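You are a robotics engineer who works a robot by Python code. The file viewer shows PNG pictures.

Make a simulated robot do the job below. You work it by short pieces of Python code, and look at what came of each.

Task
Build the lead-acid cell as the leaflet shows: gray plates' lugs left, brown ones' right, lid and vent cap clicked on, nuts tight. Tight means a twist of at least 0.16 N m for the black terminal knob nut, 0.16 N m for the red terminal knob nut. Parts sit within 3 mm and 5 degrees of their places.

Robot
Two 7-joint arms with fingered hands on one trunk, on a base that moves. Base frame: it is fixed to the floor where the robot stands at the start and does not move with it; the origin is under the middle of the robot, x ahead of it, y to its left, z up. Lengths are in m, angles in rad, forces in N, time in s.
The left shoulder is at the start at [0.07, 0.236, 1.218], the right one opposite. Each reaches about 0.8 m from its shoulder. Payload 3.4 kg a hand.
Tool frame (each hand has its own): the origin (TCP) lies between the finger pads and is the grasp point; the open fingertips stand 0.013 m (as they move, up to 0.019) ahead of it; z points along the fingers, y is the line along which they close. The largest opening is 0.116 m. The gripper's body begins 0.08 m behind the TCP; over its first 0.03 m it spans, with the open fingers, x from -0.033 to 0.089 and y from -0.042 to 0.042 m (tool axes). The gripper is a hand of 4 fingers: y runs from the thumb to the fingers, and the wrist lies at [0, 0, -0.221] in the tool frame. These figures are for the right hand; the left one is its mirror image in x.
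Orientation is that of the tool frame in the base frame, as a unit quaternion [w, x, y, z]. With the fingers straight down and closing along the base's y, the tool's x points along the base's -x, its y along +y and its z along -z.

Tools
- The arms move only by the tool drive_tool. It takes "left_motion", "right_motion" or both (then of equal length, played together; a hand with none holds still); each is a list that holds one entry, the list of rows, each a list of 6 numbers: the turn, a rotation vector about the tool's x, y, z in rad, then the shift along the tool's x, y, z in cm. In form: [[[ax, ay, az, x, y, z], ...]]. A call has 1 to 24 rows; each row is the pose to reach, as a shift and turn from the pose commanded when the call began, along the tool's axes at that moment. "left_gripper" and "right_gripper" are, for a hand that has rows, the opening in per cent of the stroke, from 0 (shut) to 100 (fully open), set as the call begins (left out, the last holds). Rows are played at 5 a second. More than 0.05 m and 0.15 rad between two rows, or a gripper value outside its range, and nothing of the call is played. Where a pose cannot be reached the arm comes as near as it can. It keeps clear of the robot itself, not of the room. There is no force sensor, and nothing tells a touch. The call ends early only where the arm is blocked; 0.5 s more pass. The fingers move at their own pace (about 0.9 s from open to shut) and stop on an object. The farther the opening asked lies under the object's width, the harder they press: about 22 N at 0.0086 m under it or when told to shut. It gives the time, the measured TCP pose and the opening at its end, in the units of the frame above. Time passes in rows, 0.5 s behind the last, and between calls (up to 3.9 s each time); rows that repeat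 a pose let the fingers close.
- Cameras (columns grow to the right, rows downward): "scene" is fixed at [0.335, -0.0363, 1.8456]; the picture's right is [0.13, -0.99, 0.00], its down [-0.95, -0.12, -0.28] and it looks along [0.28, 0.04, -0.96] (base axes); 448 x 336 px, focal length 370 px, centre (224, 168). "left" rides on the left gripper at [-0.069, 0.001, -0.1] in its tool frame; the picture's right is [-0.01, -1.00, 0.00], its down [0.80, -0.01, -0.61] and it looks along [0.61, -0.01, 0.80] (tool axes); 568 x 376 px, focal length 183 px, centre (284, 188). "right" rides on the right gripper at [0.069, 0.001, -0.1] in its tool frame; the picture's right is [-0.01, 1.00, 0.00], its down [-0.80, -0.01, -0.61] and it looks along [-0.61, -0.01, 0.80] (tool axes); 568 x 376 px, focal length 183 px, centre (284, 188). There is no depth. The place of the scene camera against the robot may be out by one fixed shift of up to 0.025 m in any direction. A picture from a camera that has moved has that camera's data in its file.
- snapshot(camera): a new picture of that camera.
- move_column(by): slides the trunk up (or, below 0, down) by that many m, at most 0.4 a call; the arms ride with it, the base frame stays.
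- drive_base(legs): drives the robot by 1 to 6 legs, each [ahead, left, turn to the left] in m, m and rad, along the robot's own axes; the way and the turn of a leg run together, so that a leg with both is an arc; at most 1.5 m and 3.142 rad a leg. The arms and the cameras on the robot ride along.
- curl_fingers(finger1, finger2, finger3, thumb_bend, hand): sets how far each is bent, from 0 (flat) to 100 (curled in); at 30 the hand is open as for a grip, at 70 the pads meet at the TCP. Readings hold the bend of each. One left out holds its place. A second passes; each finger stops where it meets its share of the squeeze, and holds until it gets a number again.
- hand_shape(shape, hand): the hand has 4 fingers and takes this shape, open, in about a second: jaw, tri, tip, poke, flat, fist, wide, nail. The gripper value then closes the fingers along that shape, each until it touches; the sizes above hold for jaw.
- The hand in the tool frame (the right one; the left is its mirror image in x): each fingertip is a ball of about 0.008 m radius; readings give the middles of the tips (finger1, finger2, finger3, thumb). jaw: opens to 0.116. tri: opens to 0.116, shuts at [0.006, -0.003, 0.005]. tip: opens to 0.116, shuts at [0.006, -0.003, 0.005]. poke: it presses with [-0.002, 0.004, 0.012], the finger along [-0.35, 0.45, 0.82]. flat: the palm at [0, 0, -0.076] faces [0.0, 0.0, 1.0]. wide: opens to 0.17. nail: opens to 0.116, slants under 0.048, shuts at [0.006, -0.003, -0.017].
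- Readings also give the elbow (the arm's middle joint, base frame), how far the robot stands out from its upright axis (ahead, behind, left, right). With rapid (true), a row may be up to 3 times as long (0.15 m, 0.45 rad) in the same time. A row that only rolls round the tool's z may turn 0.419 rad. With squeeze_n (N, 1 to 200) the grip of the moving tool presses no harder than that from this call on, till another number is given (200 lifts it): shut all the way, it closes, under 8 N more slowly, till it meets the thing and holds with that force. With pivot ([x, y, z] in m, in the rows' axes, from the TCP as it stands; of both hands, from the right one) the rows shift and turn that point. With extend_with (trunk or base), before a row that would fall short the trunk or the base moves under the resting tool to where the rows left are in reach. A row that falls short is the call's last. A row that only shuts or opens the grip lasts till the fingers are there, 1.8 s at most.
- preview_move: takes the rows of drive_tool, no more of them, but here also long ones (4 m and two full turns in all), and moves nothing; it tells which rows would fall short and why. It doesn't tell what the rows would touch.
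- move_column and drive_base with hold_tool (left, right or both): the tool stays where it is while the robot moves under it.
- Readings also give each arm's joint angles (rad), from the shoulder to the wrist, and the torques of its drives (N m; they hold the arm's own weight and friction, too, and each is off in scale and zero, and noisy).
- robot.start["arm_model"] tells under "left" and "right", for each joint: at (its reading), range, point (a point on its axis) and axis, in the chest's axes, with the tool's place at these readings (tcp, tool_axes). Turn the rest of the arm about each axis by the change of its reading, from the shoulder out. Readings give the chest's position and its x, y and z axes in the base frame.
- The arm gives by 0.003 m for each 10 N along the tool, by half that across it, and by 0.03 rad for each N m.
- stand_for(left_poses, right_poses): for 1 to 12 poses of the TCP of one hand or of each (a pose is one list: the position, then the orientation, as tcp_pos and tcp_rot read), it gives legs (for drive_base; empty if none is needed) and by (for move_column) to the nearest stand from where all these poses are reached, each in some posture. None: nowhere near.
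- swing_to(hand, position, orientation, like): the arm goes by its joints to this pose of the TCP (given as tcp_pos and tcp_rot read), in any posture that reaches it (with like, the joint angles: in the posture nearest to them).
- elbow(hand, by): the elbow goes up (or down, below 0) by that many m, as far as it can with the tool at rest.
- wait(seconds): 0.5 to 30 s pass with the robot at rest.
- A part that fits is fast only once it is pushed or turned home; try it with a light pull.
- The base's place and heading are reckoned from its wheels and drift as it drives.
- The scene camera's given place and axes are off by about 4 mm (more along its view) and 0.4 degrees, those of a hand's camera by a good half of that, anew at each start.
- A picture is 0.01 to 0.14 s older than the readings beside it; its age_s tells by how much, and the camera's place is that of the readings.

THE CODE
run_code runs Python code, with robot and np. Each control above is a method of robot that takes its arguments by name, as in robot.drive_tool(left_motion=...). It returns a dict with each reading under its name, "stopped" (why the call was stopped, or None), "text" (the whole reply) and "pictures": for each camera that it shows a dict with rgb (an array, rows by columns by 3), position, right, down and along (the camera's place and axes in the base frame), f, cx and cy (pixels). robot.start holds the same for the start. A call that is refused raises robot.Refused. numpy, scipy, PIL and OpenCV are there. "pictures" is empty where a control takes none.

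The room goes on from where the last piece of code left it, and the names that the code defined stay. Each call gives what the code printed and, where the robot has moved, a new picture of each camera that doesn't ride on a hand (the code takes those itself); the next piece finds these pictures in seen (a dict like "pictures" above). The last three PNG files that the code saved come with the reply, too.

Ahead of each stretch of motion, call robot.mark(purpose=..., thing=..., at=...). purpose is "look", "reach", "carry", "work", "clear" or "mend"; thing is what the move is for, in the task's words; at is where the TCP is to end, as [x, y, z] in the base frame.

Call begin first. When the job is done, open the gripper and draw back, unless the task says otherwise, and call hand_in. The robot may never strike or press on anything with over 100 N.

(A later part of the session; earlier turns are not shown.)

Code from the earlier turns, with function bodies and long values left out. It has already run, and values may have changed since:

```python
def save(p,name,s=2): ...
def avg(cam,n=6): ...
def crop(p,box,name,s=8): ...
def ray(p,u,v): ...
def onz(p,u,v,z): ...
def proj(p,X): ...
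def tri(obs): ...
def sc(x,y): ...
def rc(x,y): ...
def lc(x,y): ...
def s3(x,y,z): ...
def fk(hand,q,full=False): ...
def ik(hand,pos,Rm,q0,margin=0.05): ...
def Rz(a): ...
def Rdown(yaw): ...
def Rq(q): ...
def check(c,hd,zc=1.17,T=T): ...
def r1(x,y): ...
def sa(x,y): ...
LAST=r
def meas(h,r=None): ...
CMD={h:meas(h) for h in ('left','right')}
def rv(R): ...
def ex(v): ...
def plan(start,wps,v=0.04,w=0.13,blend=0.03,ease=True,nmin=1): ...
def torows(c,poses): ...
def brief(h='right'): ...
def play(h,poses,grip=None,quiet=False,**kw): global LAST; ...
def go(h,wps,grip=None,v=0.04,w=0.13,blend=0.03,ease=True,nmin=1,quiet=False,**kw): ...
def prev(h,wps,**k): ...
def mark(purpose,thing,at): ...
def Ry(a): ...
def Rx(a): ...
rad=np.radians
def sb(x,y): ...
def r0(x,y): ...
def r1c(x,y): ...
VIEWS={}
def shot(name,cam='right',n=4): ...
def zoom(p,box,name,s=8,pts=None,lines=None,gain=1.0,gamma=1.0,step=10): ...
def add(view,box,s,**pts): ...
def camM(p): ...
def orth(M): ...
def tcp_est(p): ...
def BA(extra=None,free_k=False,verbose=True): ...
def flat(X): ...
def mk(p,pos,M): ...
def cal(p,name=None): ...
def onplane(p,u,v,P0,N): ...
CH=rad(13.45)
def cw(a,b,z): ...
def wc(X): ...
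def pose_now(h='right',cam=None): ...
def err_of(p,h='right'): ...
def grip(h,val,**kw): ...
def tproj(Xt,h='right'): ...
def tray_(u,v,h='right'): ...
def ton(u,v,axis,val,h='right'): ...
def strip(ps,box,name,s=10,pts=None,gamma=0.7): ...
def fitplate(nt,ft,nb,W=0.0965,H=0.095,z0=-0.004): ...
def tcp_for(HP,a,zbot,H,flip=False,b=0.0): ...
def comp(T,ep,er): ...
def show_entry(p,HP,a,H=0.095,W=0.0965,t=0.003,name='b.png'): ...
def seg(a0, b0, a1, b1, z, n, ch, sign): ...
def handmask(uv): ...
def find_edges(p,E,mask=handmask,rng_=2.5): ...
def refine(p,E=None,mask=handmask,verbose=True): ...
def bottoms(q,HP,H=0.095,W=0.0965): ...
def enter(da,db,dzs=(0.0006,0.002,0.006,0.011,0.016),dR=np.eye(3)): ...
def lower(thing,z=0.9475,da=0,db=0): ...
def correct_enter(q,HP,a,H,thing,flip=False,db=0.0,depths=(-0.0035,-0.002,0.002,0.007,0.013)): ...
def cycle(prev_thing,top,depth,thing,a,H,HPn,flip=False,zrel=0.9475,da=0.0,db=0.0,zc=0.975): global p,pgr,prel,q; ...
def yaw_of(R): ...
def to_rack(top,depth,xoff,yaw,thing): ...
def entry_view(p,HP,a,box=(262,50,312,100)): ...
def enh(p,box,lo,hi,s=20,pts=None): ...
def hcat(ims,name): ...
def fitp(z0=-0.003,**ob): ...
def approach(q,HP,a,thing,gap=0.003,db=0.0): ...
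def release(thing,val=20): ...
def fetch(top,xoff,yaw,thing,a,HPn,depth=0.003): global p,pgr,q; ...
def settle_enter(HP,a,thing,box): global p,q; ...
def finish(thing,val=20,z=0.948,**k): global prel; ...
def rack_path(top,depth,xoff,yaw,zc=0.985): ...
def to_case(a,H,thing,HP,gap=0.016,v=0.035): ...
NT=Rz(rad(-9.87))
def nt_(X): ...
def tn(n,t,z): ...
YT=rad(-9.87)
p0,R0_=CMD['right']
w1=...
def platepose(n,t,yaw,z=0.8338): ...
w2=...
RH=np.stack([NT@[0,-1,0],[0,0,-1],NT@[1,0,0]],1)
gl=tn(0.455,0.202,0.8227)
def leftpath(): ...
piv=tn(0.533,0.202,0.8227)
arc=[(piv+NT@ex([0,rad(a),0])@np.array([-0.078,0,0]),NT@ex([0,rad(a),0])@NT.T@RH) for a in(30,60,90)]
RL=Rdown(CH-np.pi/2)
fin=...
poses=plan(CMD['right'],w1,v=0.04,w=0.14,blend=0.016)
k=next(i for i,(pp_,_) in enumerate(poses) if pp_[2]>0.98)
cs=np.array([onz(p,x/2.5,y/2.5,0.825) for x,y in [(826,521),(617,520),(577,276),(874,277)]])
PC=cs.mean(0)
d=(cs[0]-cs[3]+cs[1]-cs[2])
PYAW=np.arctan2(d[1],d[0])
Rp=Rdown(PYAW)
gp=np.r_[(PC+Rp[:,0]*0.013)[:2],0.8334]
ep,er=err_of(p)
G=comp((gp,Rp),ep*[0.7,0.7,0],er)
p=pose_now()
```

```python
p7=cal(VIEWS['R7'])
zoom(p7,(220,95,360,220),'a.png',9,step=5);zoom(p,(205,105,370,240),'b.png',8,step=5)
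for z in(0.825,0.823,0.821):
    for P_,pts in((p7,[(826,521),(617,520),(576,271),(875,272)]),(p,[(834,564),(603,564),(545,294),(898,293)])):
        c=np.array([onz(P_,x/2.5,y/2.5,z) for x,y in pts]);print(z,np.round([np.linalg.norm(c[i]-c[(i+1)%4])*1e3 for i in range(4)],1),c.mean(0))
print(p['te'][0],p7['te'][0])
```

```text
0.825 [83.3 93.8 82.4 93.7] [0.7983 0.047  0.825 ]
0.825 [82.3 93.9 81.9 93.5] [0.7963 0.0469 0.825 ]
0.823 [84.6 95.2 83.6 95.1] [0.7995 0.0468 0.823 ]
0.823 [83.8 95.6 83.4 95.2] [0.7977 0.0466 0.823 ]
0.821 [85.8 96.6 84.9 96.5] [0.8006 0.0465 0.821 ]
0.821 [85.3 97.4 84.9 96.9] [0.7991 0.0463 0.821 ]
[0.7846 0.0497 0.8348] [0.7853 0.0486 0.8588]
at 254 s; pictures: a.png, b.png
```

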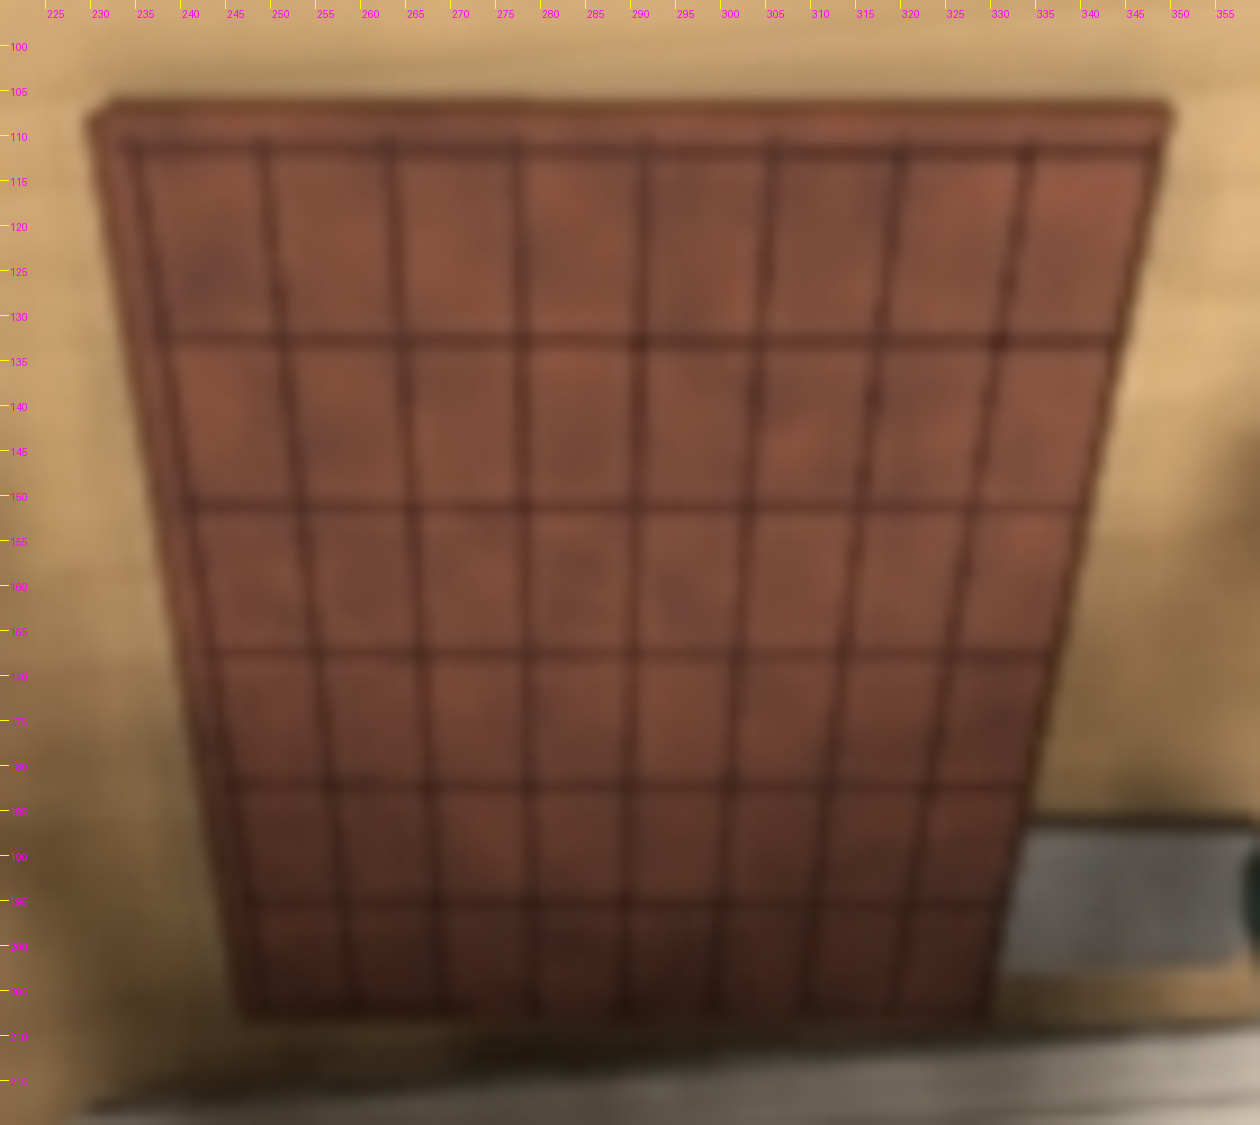

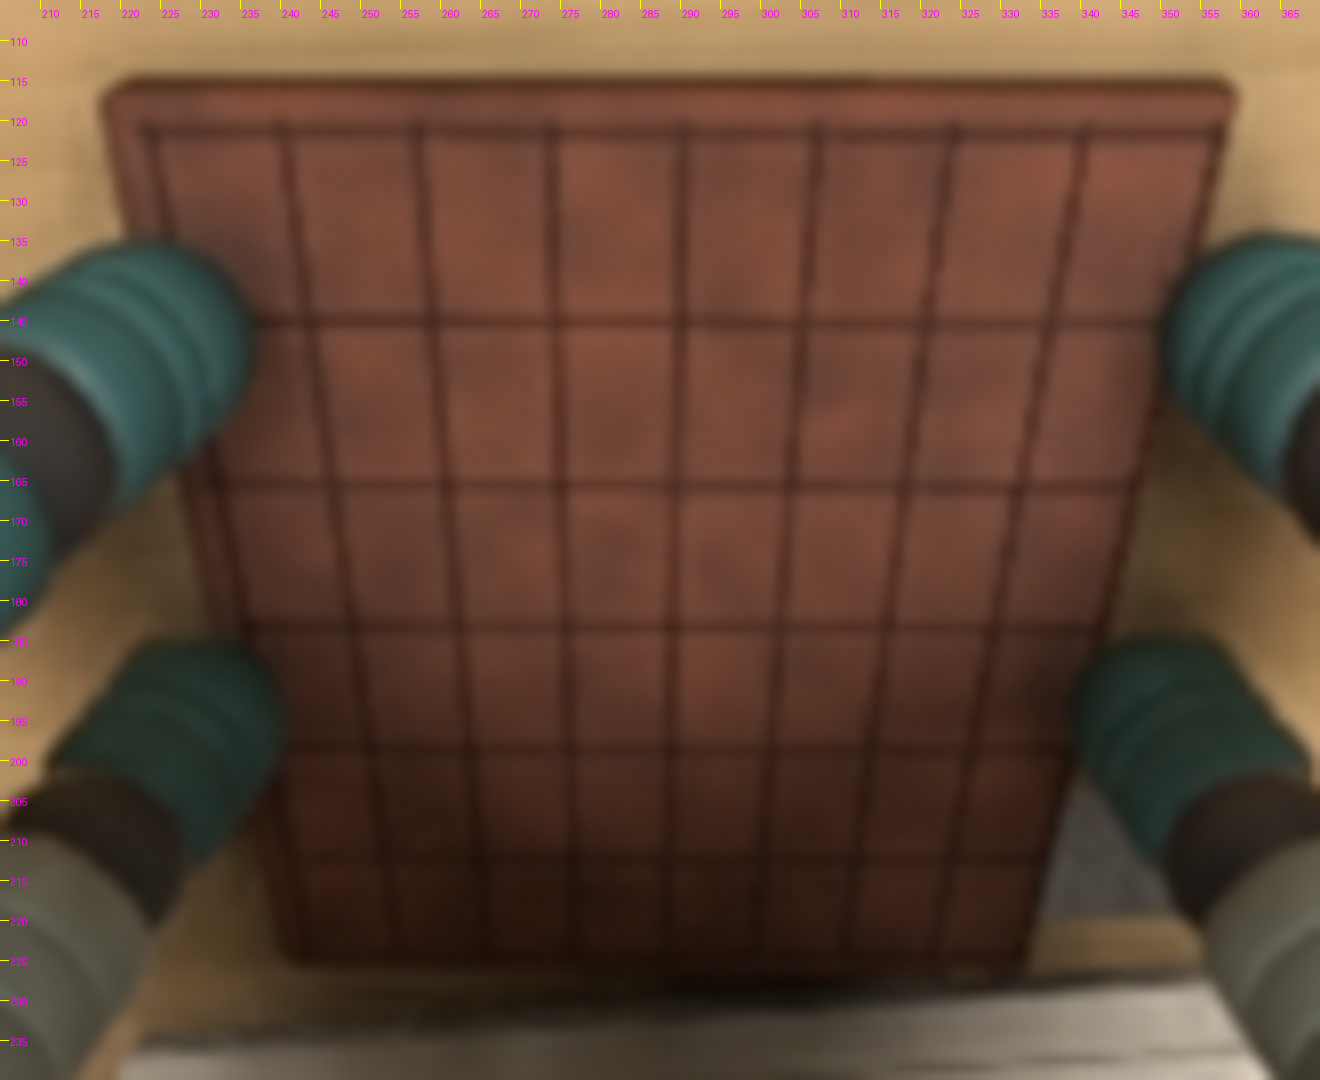

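```python
c=CMD['right'];G=(np.r_[c[0][:2],0.8295],c[1])
mark('mend','the fallen brown plate',G[0])
play('right',[c,(c[0]-[0,0,0.001],c[1]),G,G],grip=84);print(LAST['right_joint torques'],LAST['right_fingertips'])
grip('right',0,squeeze_n=5)
print(LAST['right_fingertips'],LAST['right_joint torques'])
p=pose_now();print(p['te'][0]);save(p,'a.png',2.5)
```

```text
right t 255.4 pos [0.7864 0.0495 0.8312] err mm [-1.5 -0.7  1.7] rot err deg [0.02 0.04 0.3 ] gap 0.0983 q [1.068, 0.944, -1.368, 1.456, -1.841, 1.326, 2.84] chestz 1.2172 stopped None
[11.81, 3.09, 4.78, 0.9, 0.03, 0.18, 0.01] [[0.019, 0.0567, 0.0051], [-0.0194, 0.0576, 0.0047], [-0.0196, -0.0565, 0.005], [0.0193, -0.0571, 0.0051]]
right t 256.3 pos [0.7867 0.0496 0.8315] err mm [-1.2 -0.6  2. ] rot err deg [-0.09  0.06  0.3 ] gap 0.0808 q [1.068, 0.944, -1.368, 1.454, -1.841, 1.328, 2.84] chestz 1.2171 stopped None
[[0.0193, 0.0498, 0.0042], [-0.0182, 0.0503, 0.0041], [-0.0189, -0.0504, 0.0034], [0.019, -0.049, 0.0043]] [11.1, 3.49, 4.92, 1.6, -0.02, 0.08, 0.01]
[0.7867 0.0498 0.8316]
at 256 s; pictures: scene, a.png
```

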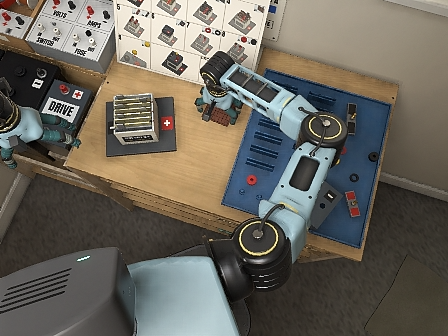

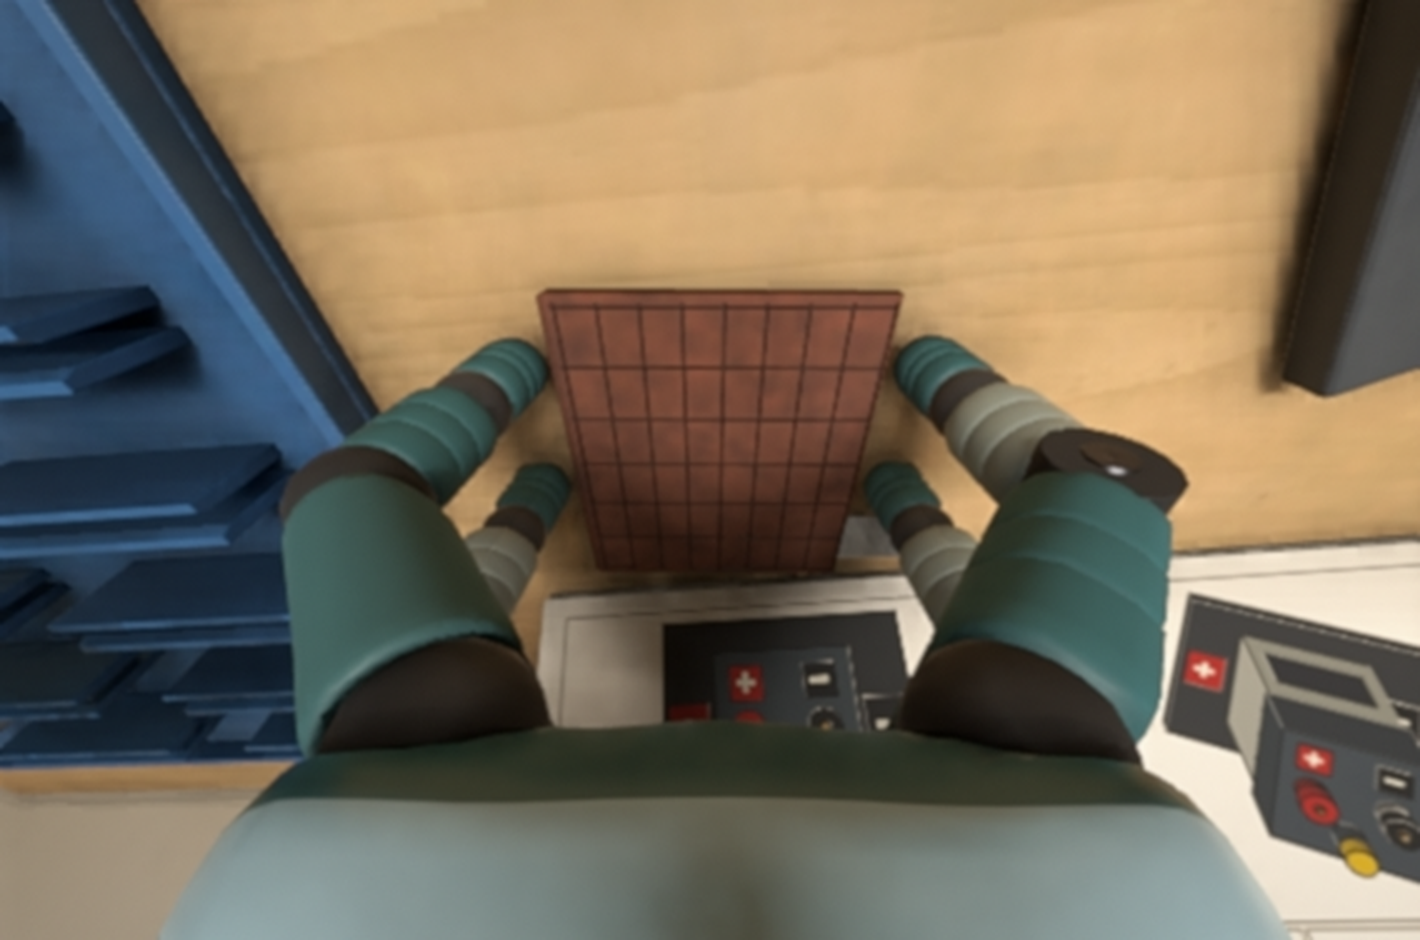

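```python
c=CMD['right'];ZD=0.8312
P1=(np.r_[c[0][:2],ZD],c[1]);P2=(P1[0]-NT@[0.03,0,0],c[1])
mark('mend','the fallen brown plate',P2[0])
play('right',[P1,P1]+plan(P1,[P2],v=0.008),grip=0,squeeze_n=8)
print(LAST['right_fingertips'],LAST['right_joint torques'])
p=pose_now();print(p['te'][0]);save(p,'a.png',2.5)
```

```text
right t 258.3 pos [0.7598 0.056  0.8357] err mm [1.5 0.7 4.5] rot err deg [ 0.22 -0.21  0.18] gap 0.0608 q [1.073, 0.991, -1.407, 1.597, -1.859, 1.318, 2.946] chestz 1.2173 stopped None
[[0.0188, 0.0391, 0.0049], [-0.0189, 0.0384, 0.005], [-0.0195, -0.0386, 0.0049], [0.0184, -0.0379, 0.0037]] [5.91, 2.1, 2.86, 2.24, 1.06, 0.41, 0.01]
[0.7599 0.0568 0.8356]
at 258 s; pictures: scene, a.png
```

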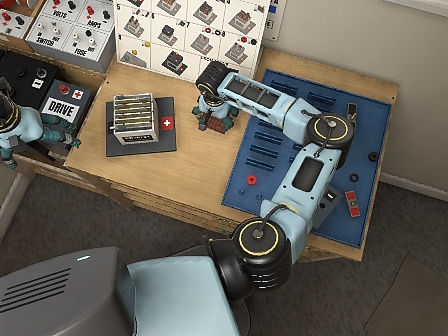

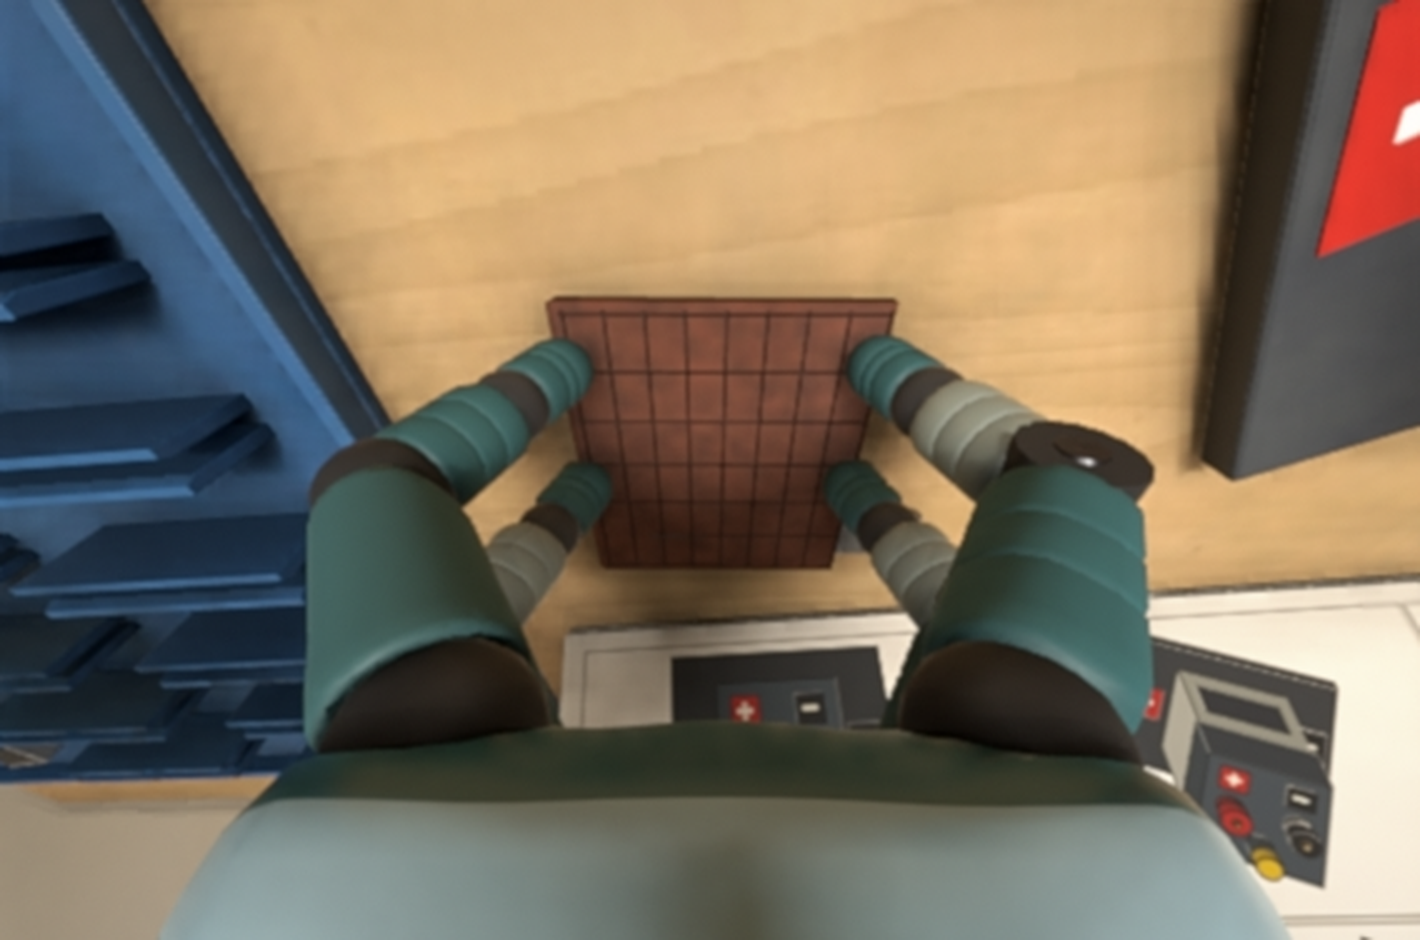

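```python
def platepose(n,t,yaw,z=0.8332):
    R=Rdown(yaw);return (tn(n,t,z)+R[:,0]*0.016,R)
w2=[platepose(0.735,0.182,rad(-5)),platepose(0.69,0.178,rad(38)),platepose(0.645,0.178,YT+np.pi/2),platepose(0.51,0.19,YT+np.pi/2)]
prev('right',w2)
mark('mend','the fallen brown plate',w2[-1][0])
go('right',w2,v=0.018,w=0.1,blend=0.015)
print(LAST['right_fingertips'],LAST['right_joint torques'])
p=pose_now();print(p['te'][0]);save(p,'a.png',2.5)
```

```text
18 every row is in reach
right fingertips at the last pose, as now bent (base frame): [[0.489, 0.072, 0.829], [0.496, 0.109, 0.829], [0.573, 0.096, 0.829], [0.565, 0.06, 0.83]]
right t 264.6 pos [0.5326 0.0846 0.8351] err mm [0.3 0.6 1.9] rot err deg [-0.25 -0.06  0.05] gap 0.0001 q [0.981, 1.009, -1.604, 2.313, -2.171, 1.407, 2.039] chestz 1.2193 stopped None
[[0.0195, 0.0064, 0.0041], [-0.0187, 0.0045, 0.004], [-0.0187, -0.0059, 0.0039], [0.0178, -0.0045, 0.004]] [8.08, 2.03, 4.84, 2.92, 0.05, 0.2, 0.04]
[0.5321 0.0842 0.8347]
at 265 s; pictures: scene, a.png
```

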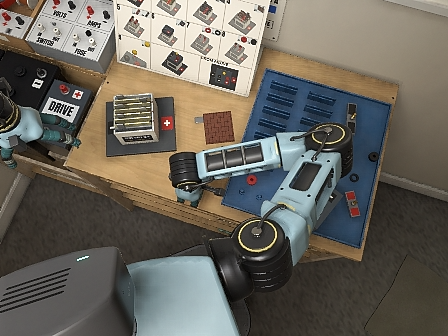

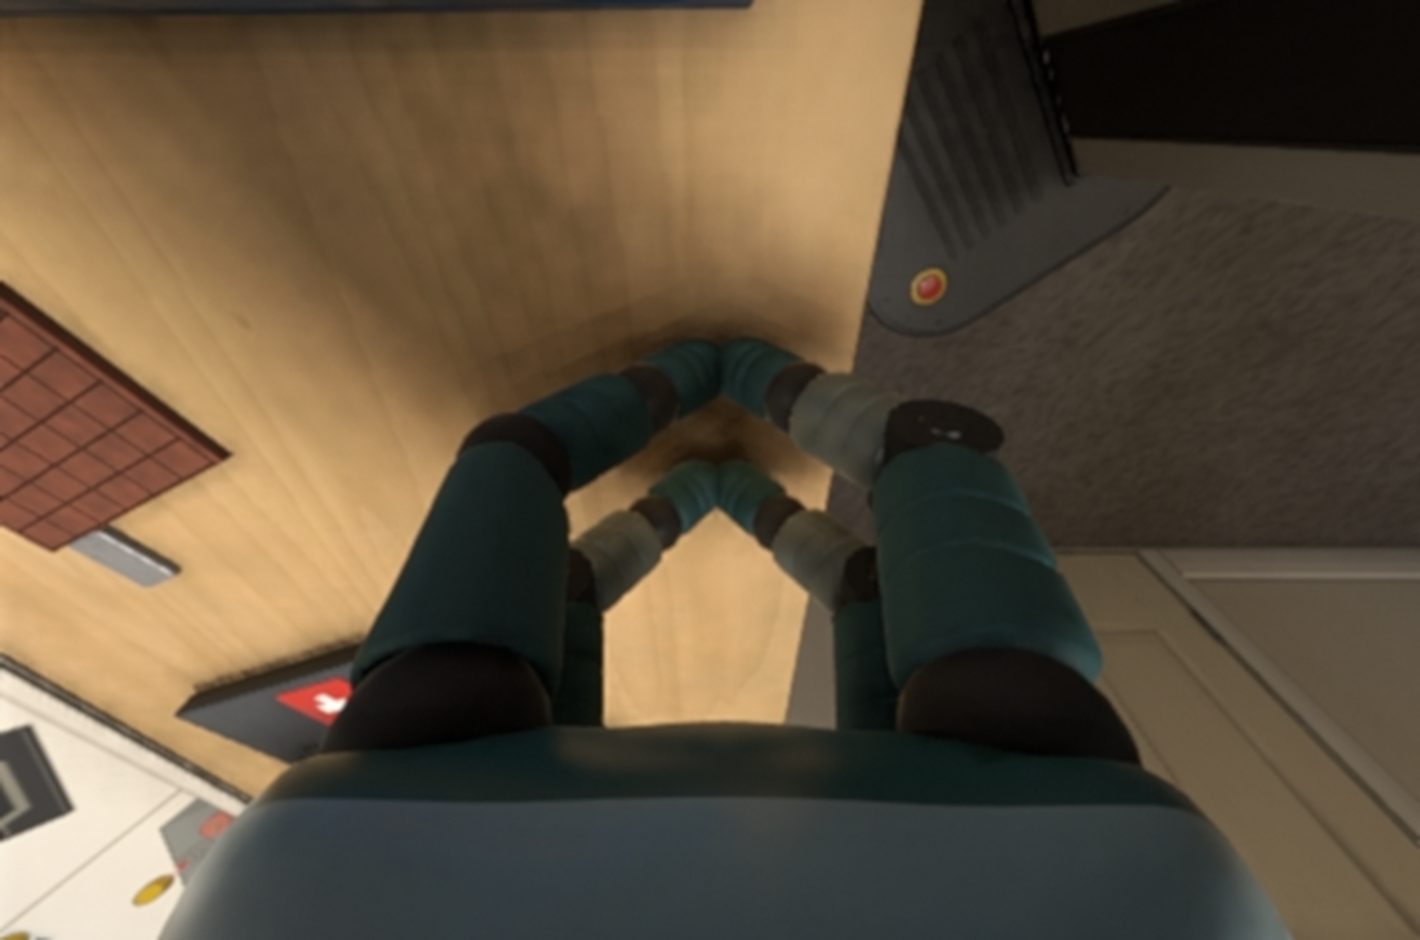

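```python
ZP=0.8218
def platefrom(p,A,B):
    a=onz(p,*A,ZP);b=onz(p,*B,ZP);d=(b-a);print('edge len',np.linalg.norm(d));d/=np.linalg.norm(d)
    return (a+b)/2+np.array([d[1],-d[0],0])*0.04225,np.arctan2(d[1],d[0])
PC,PYAW=platefrom(p,(230/2.5,455/2.5),(55/2.5,549/2.5));print(PC,nt_(PC),np.degrees(PYAW))
S=cal(shot('tmpS','scene',4))
Rp=Rz(PYAW);cor=[PC+Rp@[sx*.048,sy*.04225,0] for sx in(-1,1) for sy in(-1,1)]
zoom(S,(180,95,250,155),'a.png',14,step=5,pts=proj(S,cor))
```

```text
edge len 0.09986282365311244
[0.7399 0.0432 0.8218] [0.7215 0.1693 0.8218] 14.618278442948663
at 265 s; pictures: a.png
```

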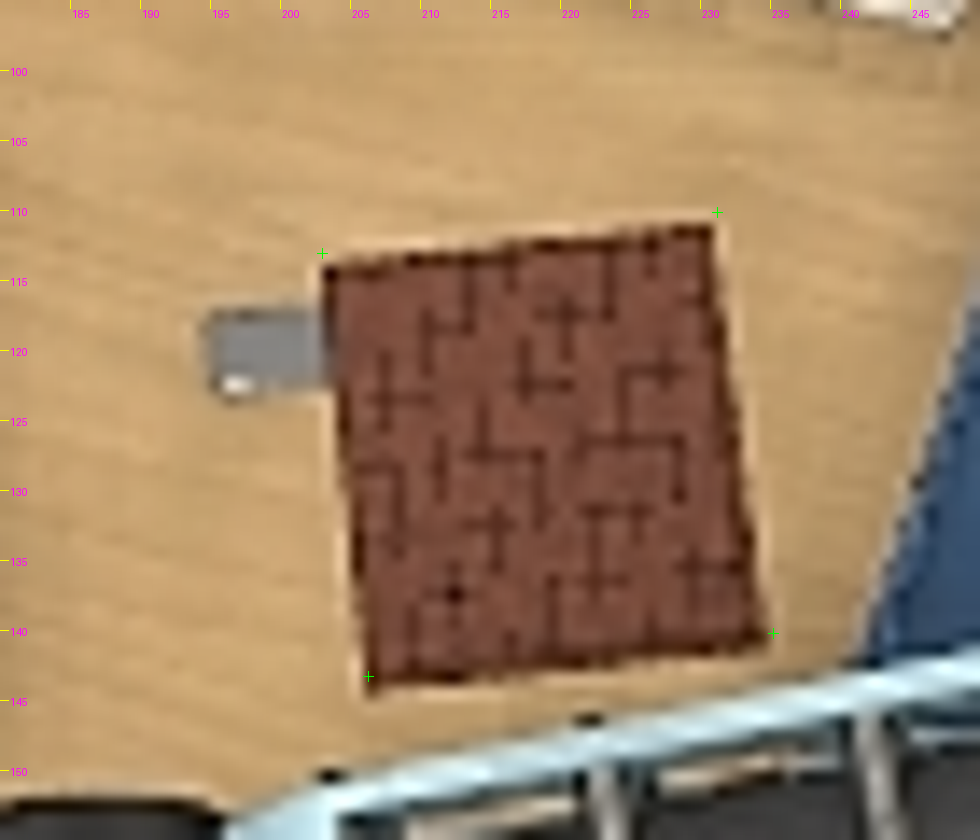

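```python
PC=np.array([0.7372,0.0432,ZP]);Rp=Rdown(PYAW);c=CMD['right']
ZD=0.8305
w=[(c[0]+[0,0,0.03],c[1],0.02),(np.r_[PC[:2],0.864],Rp),(np.r_[PC[:2],ZD],Rp,0.009)]
mark('mend','the fallen brown plate',w[-1][0])
go('right',w,v=0.035,w=0.14,blend=0.012,grip=42,squeeze_n=200)
print(LAST['right_fingertips'],LAST['right_joint torques'])
pa=pose_now()
w2=[(tn(0.66,0.178,ZD),Rdown(YT+np.pi/2)),(tn(0.60,0.184,ZD),Rdown(YT+np.pi/2))]
mark('mend','the fallen brown plate',w2[-1][0])
go('right',w2,v=0.016,w=0.1,blend=0.012)
print(LAST['right_fingertips'],LAST['right_joint torques'])
p=pose_now();print(p['te'][0]);save(pa,'a.png',2);save(p,'b.png',2.5)
```

```text
right t 268.0 pos [0.7363 0.0449 0.8372] err mm [-0.9  1.7  6.7] rot err deg [-0.08 -0.24 -0.14] gap 0.0491 q [1.063, 1.059, -1.424, 1.712, -1.866, 1.311, 2.496] chestz 1.2187 stopped None
[[0.0189, 0.0317, 0.0032], [-0.019, 0.0323, 0.0045], [-0.0191, -0.0335, 0.005], [0.0181, -0.0323, 0.0051]] [5.85, 2.62, 1.98, 1.14, 0.44, -0.02, 0.02]
right t 272.0 pos [0.6227 0.0792 0.8334] err mm [0.  0.8 2.9] rot err deg [-0.24  0.1   0.05] gap 0.0482 q [1.051, 1.051, -1.541, 2.07, -2.009, 1.333, 1.749] chestz 1.219 stopped None
[[0.0183, 0.0324, 0.0046], [-0.019, 0.0323, 0.0045], [-0.0191, -0.0327, 0.0038], [0.019, -0.031, 0.0045]] [7.67, 2.33, 3.95, 2.27, 0.43, 0.15, -0.06]
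[0.6225 0.0792 0.8339]
at 272 s; pictures: scene, a.png, b.png
```

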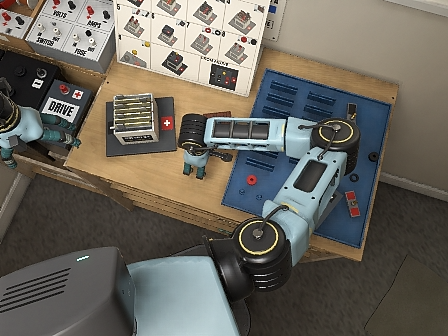

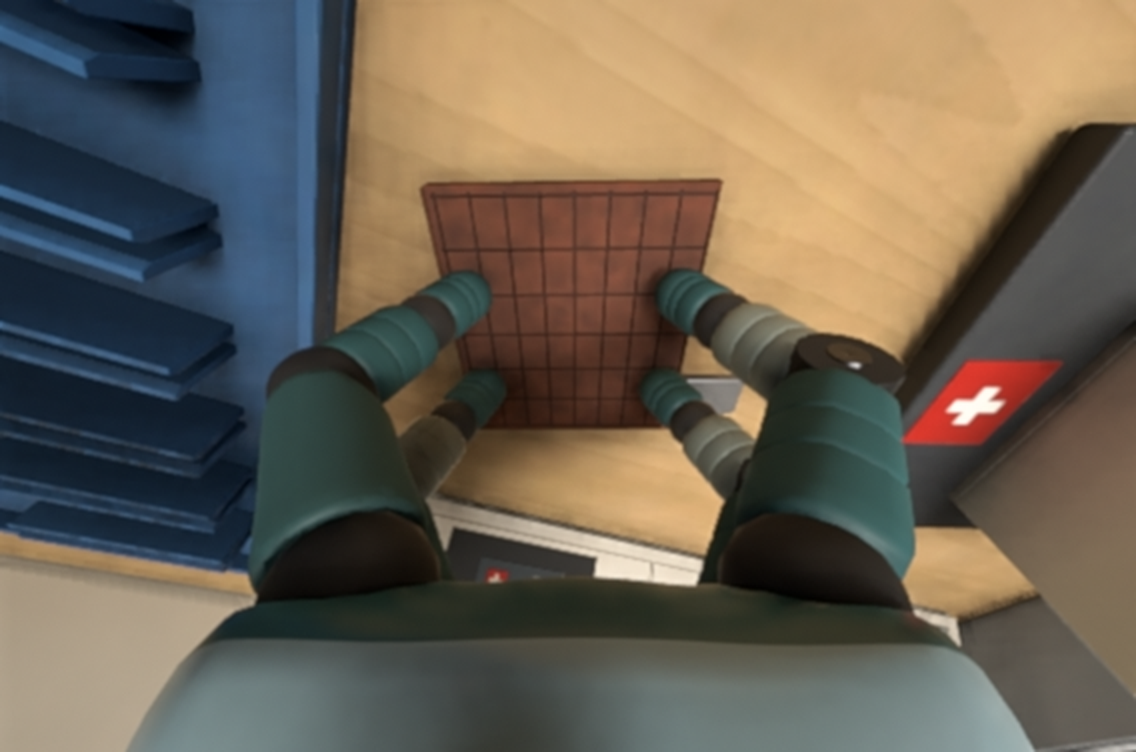

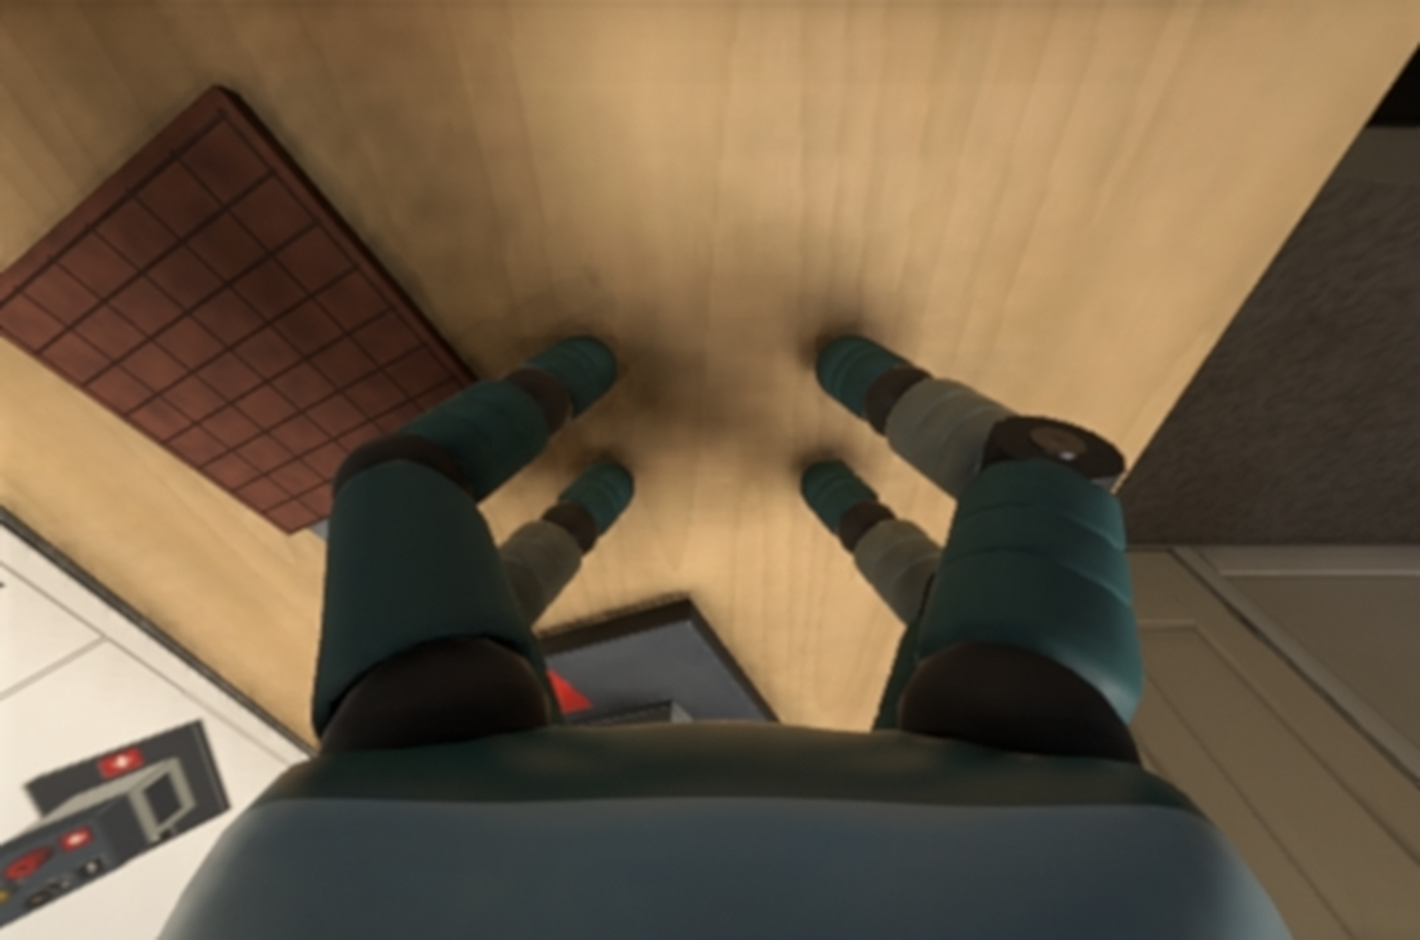

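```python
for z in(0.8218,0.8245):
    c=np.array([onz(pa,x/2,y/2,z) for x,y in [(421,188),(722,183)]]);print(z,np.linalg.norm(c[0]-c[1]),c)
    c=np.array([onz(p,x/2.5,y/2.5,z) for x,y in [(215,88),(290,534)]]);print(z,np.linalg.norm(c[0]-c[1]),np.hypot(.096,.0845),c.mean(0),np.degrees(np.arctan2(*(c[1]-c[0])[1::-1])-np.arctan2(.0845,.096)))
```

```text
0.8218 0.08523824212565591 [[ 0.7023 -0.0089  0.8218]
 [ 0.6803  0.0735  0.8218]]
0.8218 0.12933761126555088 0.12789155562428664 [0.7401 0.0451 0.8218] 14.795088302347096
0.8245 0.08324116518753051 [[ 0.7016 -0.008   0.8245]
 [ 0.6801  0.0724  0.8245]]
0.8245 0.12622252049747945 0.12789155562428664 [0.7371 0.0444 0.8245] 14.795088302347072
at 272 s; pictures: none, as the robot has not moved
```

```python
PC=np.array([0.7388,0.0448,0]);PYAW=rad(14.8);Rp=Rdown(PYAW);c=CMD['right']
gp=PC+Rp[:,0]*0.012+[0.0008,-0.0008,0];ZD=0.8307
w=[(c[0]+[0,0,0.028],c[1],0.02),(np.r_[gp[:2],0.862],Rp),(np.r_[gp[:2],ZD],Rp,0.009)]
mark('mend','the fallen brown plate',w[-1][0])
poses=plan(CMD['right'],w,v=0.035,w=0.14,blend=0.012)
play('right',poses[:3],quiet=True);play('right',poses[3:],grip=86)
print(LAST['right_fingertips'],LAST['right_joint torques'])
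pa=pose_now();save(pa,'a.png',2.5)
```

```text
right t 276.1 pos [0.7276 0.04   0.8321] err mm [-0.4 -0.9  1.4] rot err deg [-0.04  0.34  0.13] gap 0.0993 q [1.047, 1.08, -1.431, 1.745, -1.871, 1.299, 2.505] chestz 1.2178 stopped None
[[0.0194, 0.0577, 0.004], [-0.0187, 0.0583, 0.0054], [-0.0193, -0.0585, 0.0052], [0.0191, -0.0581, 0.0055]] [9.77, 3.3, 5.27, 1.46, 0.08, 0.14, -0.03]
at 276 s; pictures: scene, a.png
```

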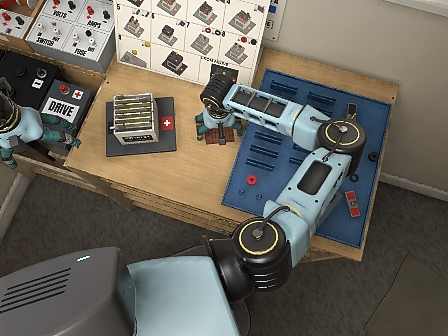

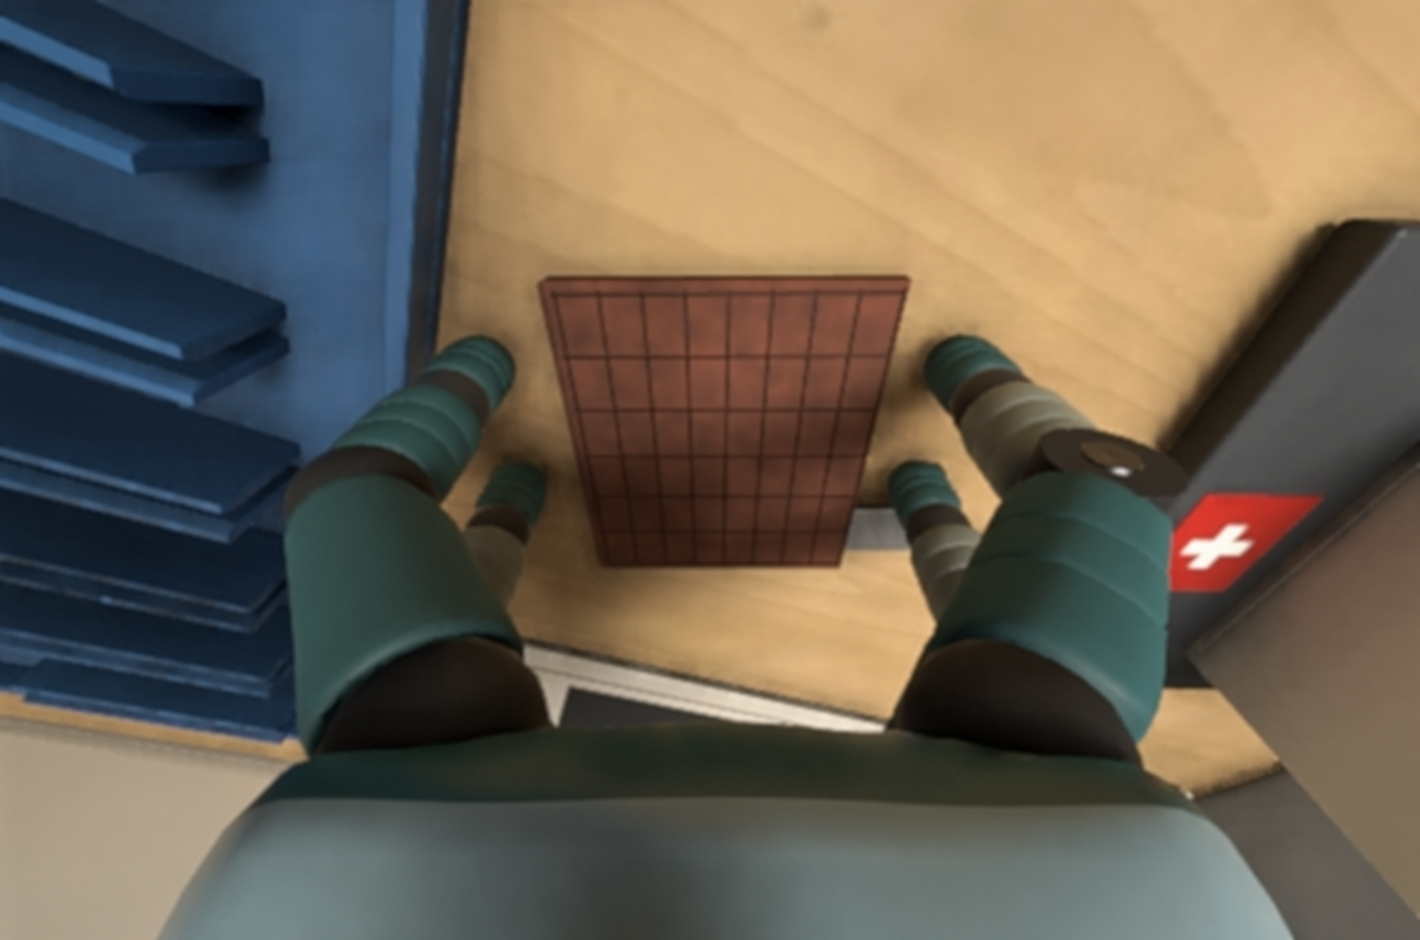

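```python
def platepose(n,t,yaw,z=ZD):
    R=Rdown(yaw);return (tn(n,t,z)+R[:,0]*0.011,R)
c=CMD['right'];print(nt_(c[0]-c[1][:,0]*0.011))
w2=[platepose(0.717,0.173,rad(47)),platepose(0.712,0.177,YT+np.pi/2)]
mark('mend','the fallen brown plate',w2[-1][0])
play('right',[c]+plan(c,w2,v=0.01,w=0.09,blend=0),grip=72)
print(LAST['right_fingertips'],LAST['right_joint torques'])
p=pose_now();print(p['te'][0]);save(p,'a.png',2.5)
```

```text
[0.7202 0.1697 0.8307]
right t 279.9 pos [0.7288 0.043  0.8342] err mm [-1.1  1.5  3.5] rot err deg [ 0.25  0.06 -0.43] gap 0.0681 q [1.079, 1.08, -1.459, 1.742, -1.857, 1.29, 1.374] chestz 1.2177 stopped None
[[0.0189, 0.0441, 0.0049], [-0.0192, 0.0404, 0.0052], [-0.0193, -0.0418, 0.0043], [0.019, -0.0415, 0.0054]] [7.62, 2.77, 2.98, 0.86, -0.28, 0.43, -0.23]
[0.7286 0.0431 0.8356]
at 280 s; pictures: scene, a.png
```

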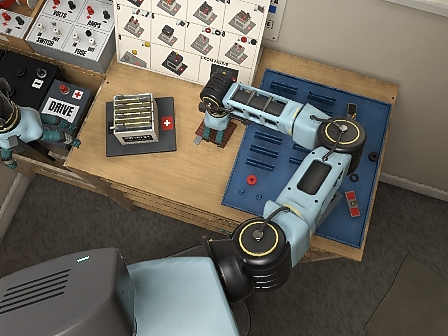

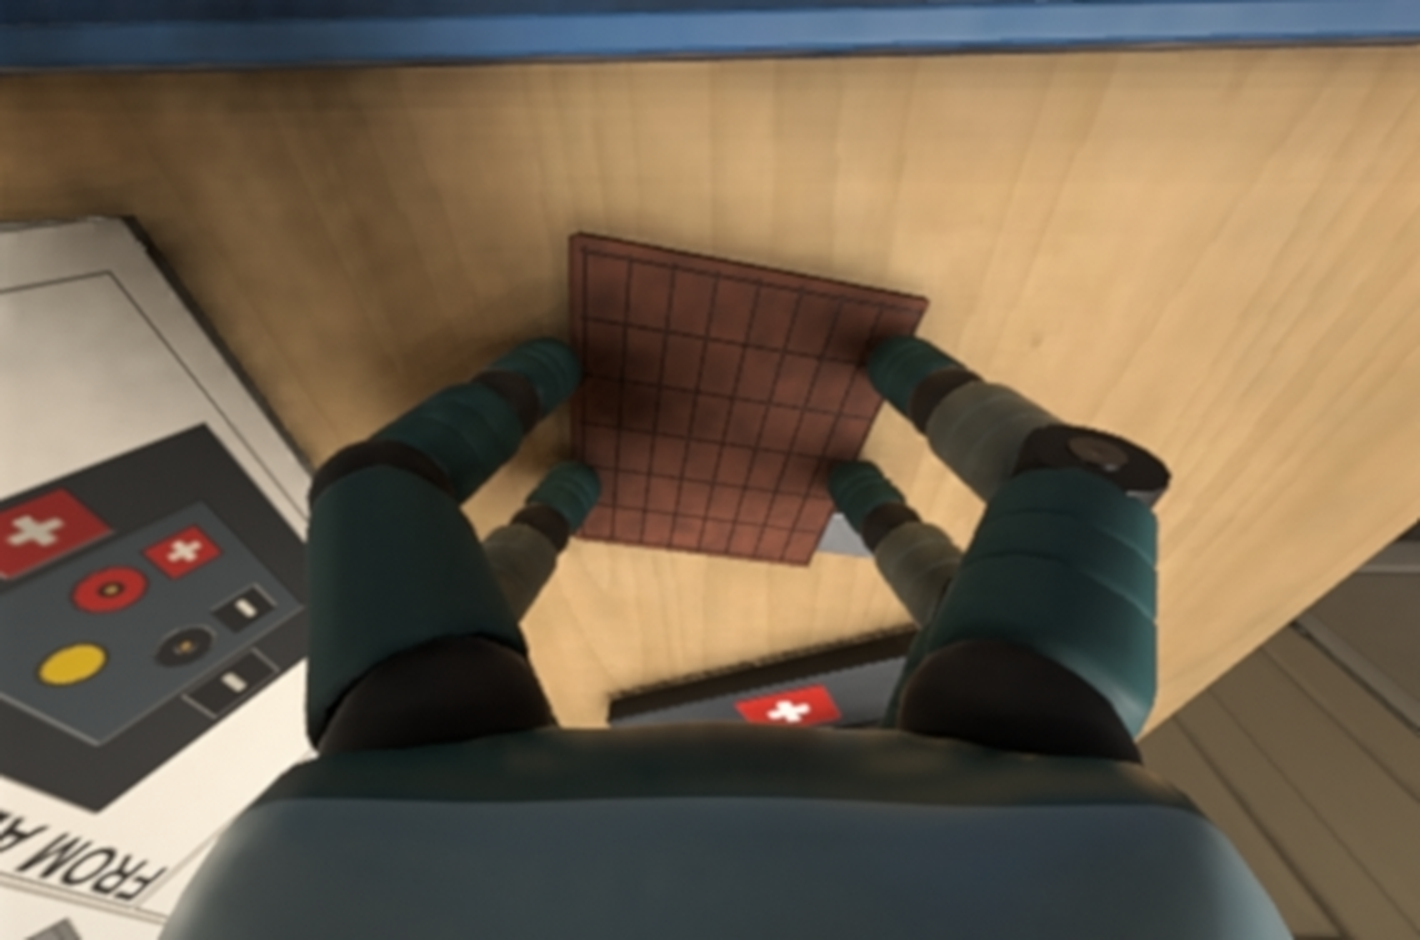

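```python
cs=np.array([onz(p,x/2.5,y/2.5,0.8235) for x,y in [(808,565),(578,536),(569,240),(930,301)]])
PC=cs.mean(0);d=(cs[0]-cs[3]+cs[1]-cs[2]);print(nt_(PC),np.degrees(np.arctan2(d[1],d[0])),np.linalg.norm(d)/2)
tP=nt_(PC)[1];nP=nt_(PC)[0];Rf=Rdown(YT+np.pi/2);ZD=0.8307
c=CMD['right']
w=[(tn(nP-0.004,tP+0.002,ZD),Rf,0.006),(tn(nP-0.05,tP+0.004,ZD),Rf,0.012),(tn(0.56,tP+0.012,ZD),Rf,0.016)]
mark('mend','the fallen brown plate',w[-1][0])
play('right',[c,c]+plan(c,w,blend=0.005),grip=100)
print(LAST['right_fingertips'],LAST['right_joint torques'])
p=pose_now();print(p['te'][0]);save(p,'a.png',2.5)
```

```text
[0.7101 0.1752 0.8235] 69.81991259923495 0.09515576809317884
right t 284.5 pos [0.5821 0.0884 0.8324] err mm [-1.7 -0.   1.7] rot err deg [-0.25 -0.06  0.21] gap 0.1146 q [1.016, 1.016, -1.553, 2.168, -2.079, 1.37, 1.878] chestz 1.2184 stopped None
[[0.0184, 0.0661, 0.005], [-0.0185, 0.0663, 0.0041], [-0.0188, -0.0654, 0.0046], [0.0177, -0.0654, 0.0041]] [8.07, 1.73, 4.75, 3.19, 0.32, 0.13, 0.02]
[0.5827 0.0888 0.8326]
at 284 s; pictures: scene, a.png
```

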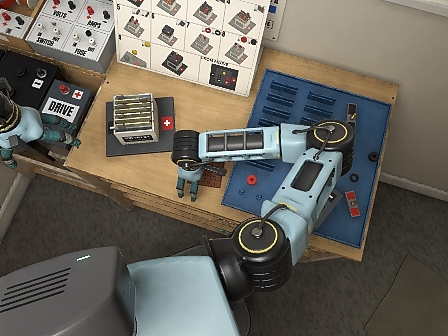

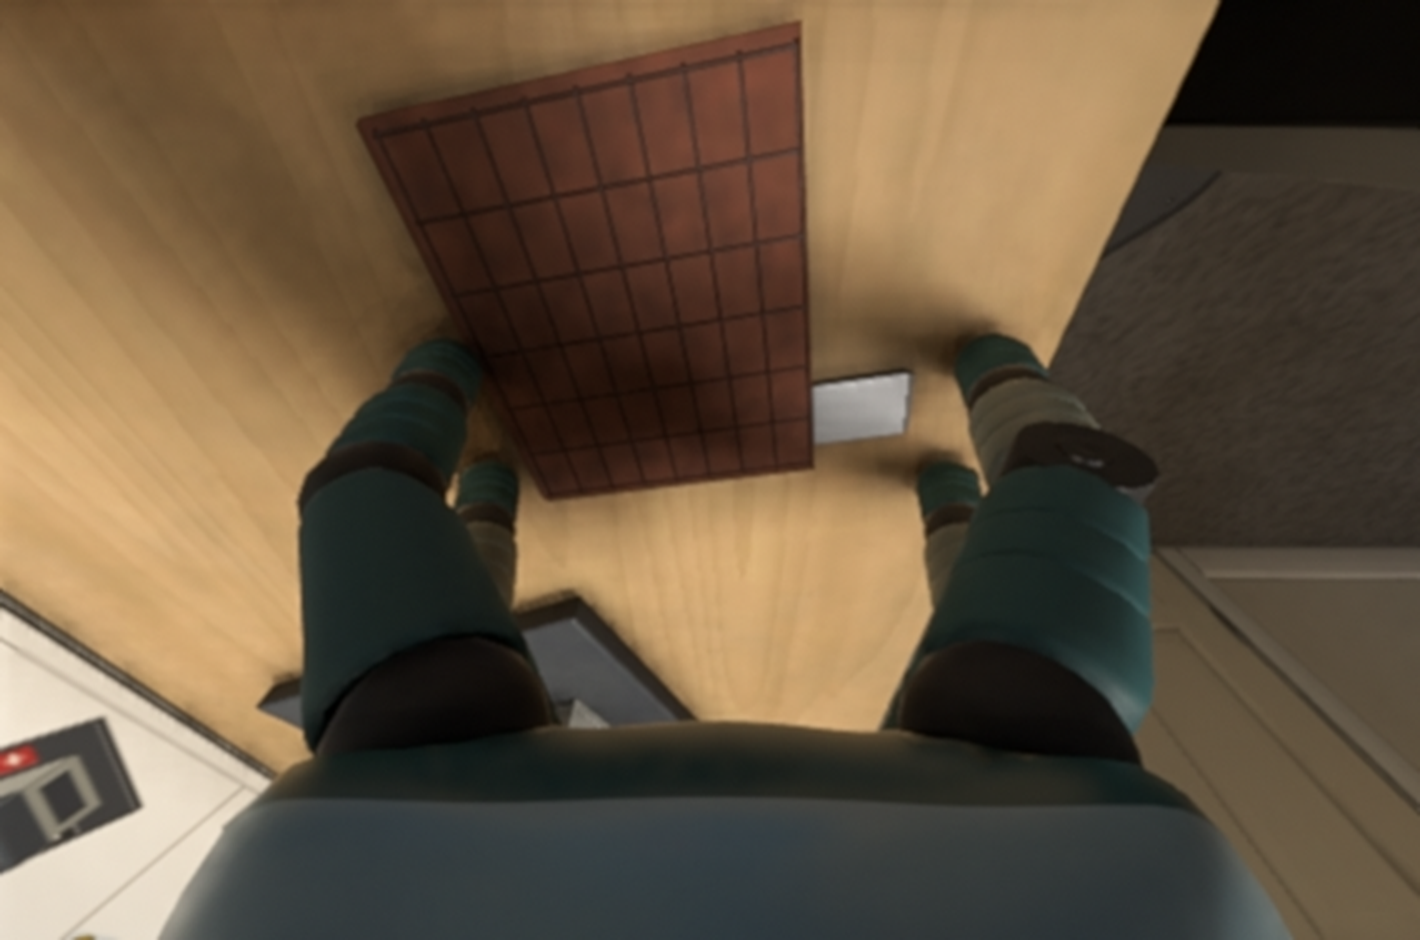

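```python
def plate4(p,pts,z=0.8245):
    cs=np.array([onz(p,x/2.5,y/2.5,z) for x,y in pts]);PC=cs.mean(0);d=(cs[0]-cs[3]+cs[1]-cs[2])
    print('corners',np.round([nt_(c)[:2] for c in cs],4).tolist(),'centre',nt_(PC),'yaw rel',np.degrees(np.arctan2(d[1],d[0])-YT)-90,np.linalg.norm(d)/2,np.linalg.norm(cs[0]-cs[1]+cs[3]-cs[2])/2)
    return nt_(PC),np.arctan2(d[1],d[0])
pc_,py_=plate4(p,[(814,468),(547,500),(358,122),(802,21)])
print('edge',nt_(onz(p,1220/2.5,0,.8205)),nt_(onz(p,1052/2.5,362/2.5,.8205)))
```

```text
corners [[0.5307, 0.2019], [0.6123, 0.2145], [0.6274, 0.1204], [0.5452, 0.1071]] centre [0.5789 0.161  0.8245] yaw rel 8.918294137053891 0.0955845493908762 0.08286493037083793
edge [0.4733 0.1045 0.8205] [0.4727 0.1706 0.8205]
at 284 s; pictures: none, as the robot has not moved
```

```python
ZD=0.8310;c=CMD['right']
w=[(tn(0.566,0.161,ZD),Rf,0.012),(tn(0.512,0.164,ZD),Rf,0.009)]
mark('mend','the fallen brown plate',w[-1][0])
go('right',w,blend=0.003)
p=pose_now();print(p['te'][0]);save(p,'a.png',2.5)
```

```text
right t 287.2 pos [0.5307 0.0754 0.8313] err mm [-1.8  1.6  0.3] rot err deg [-0.25 -0.06  0.21] gap 0.1157 q [0.986, 1.045, -1.623, 2.334, -2.18, 1.389, 2.03] chestz 1.2173 stopped None
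[0.5314 0.0754 0.8314]
at 287 s; pictures: scene, a.png
```

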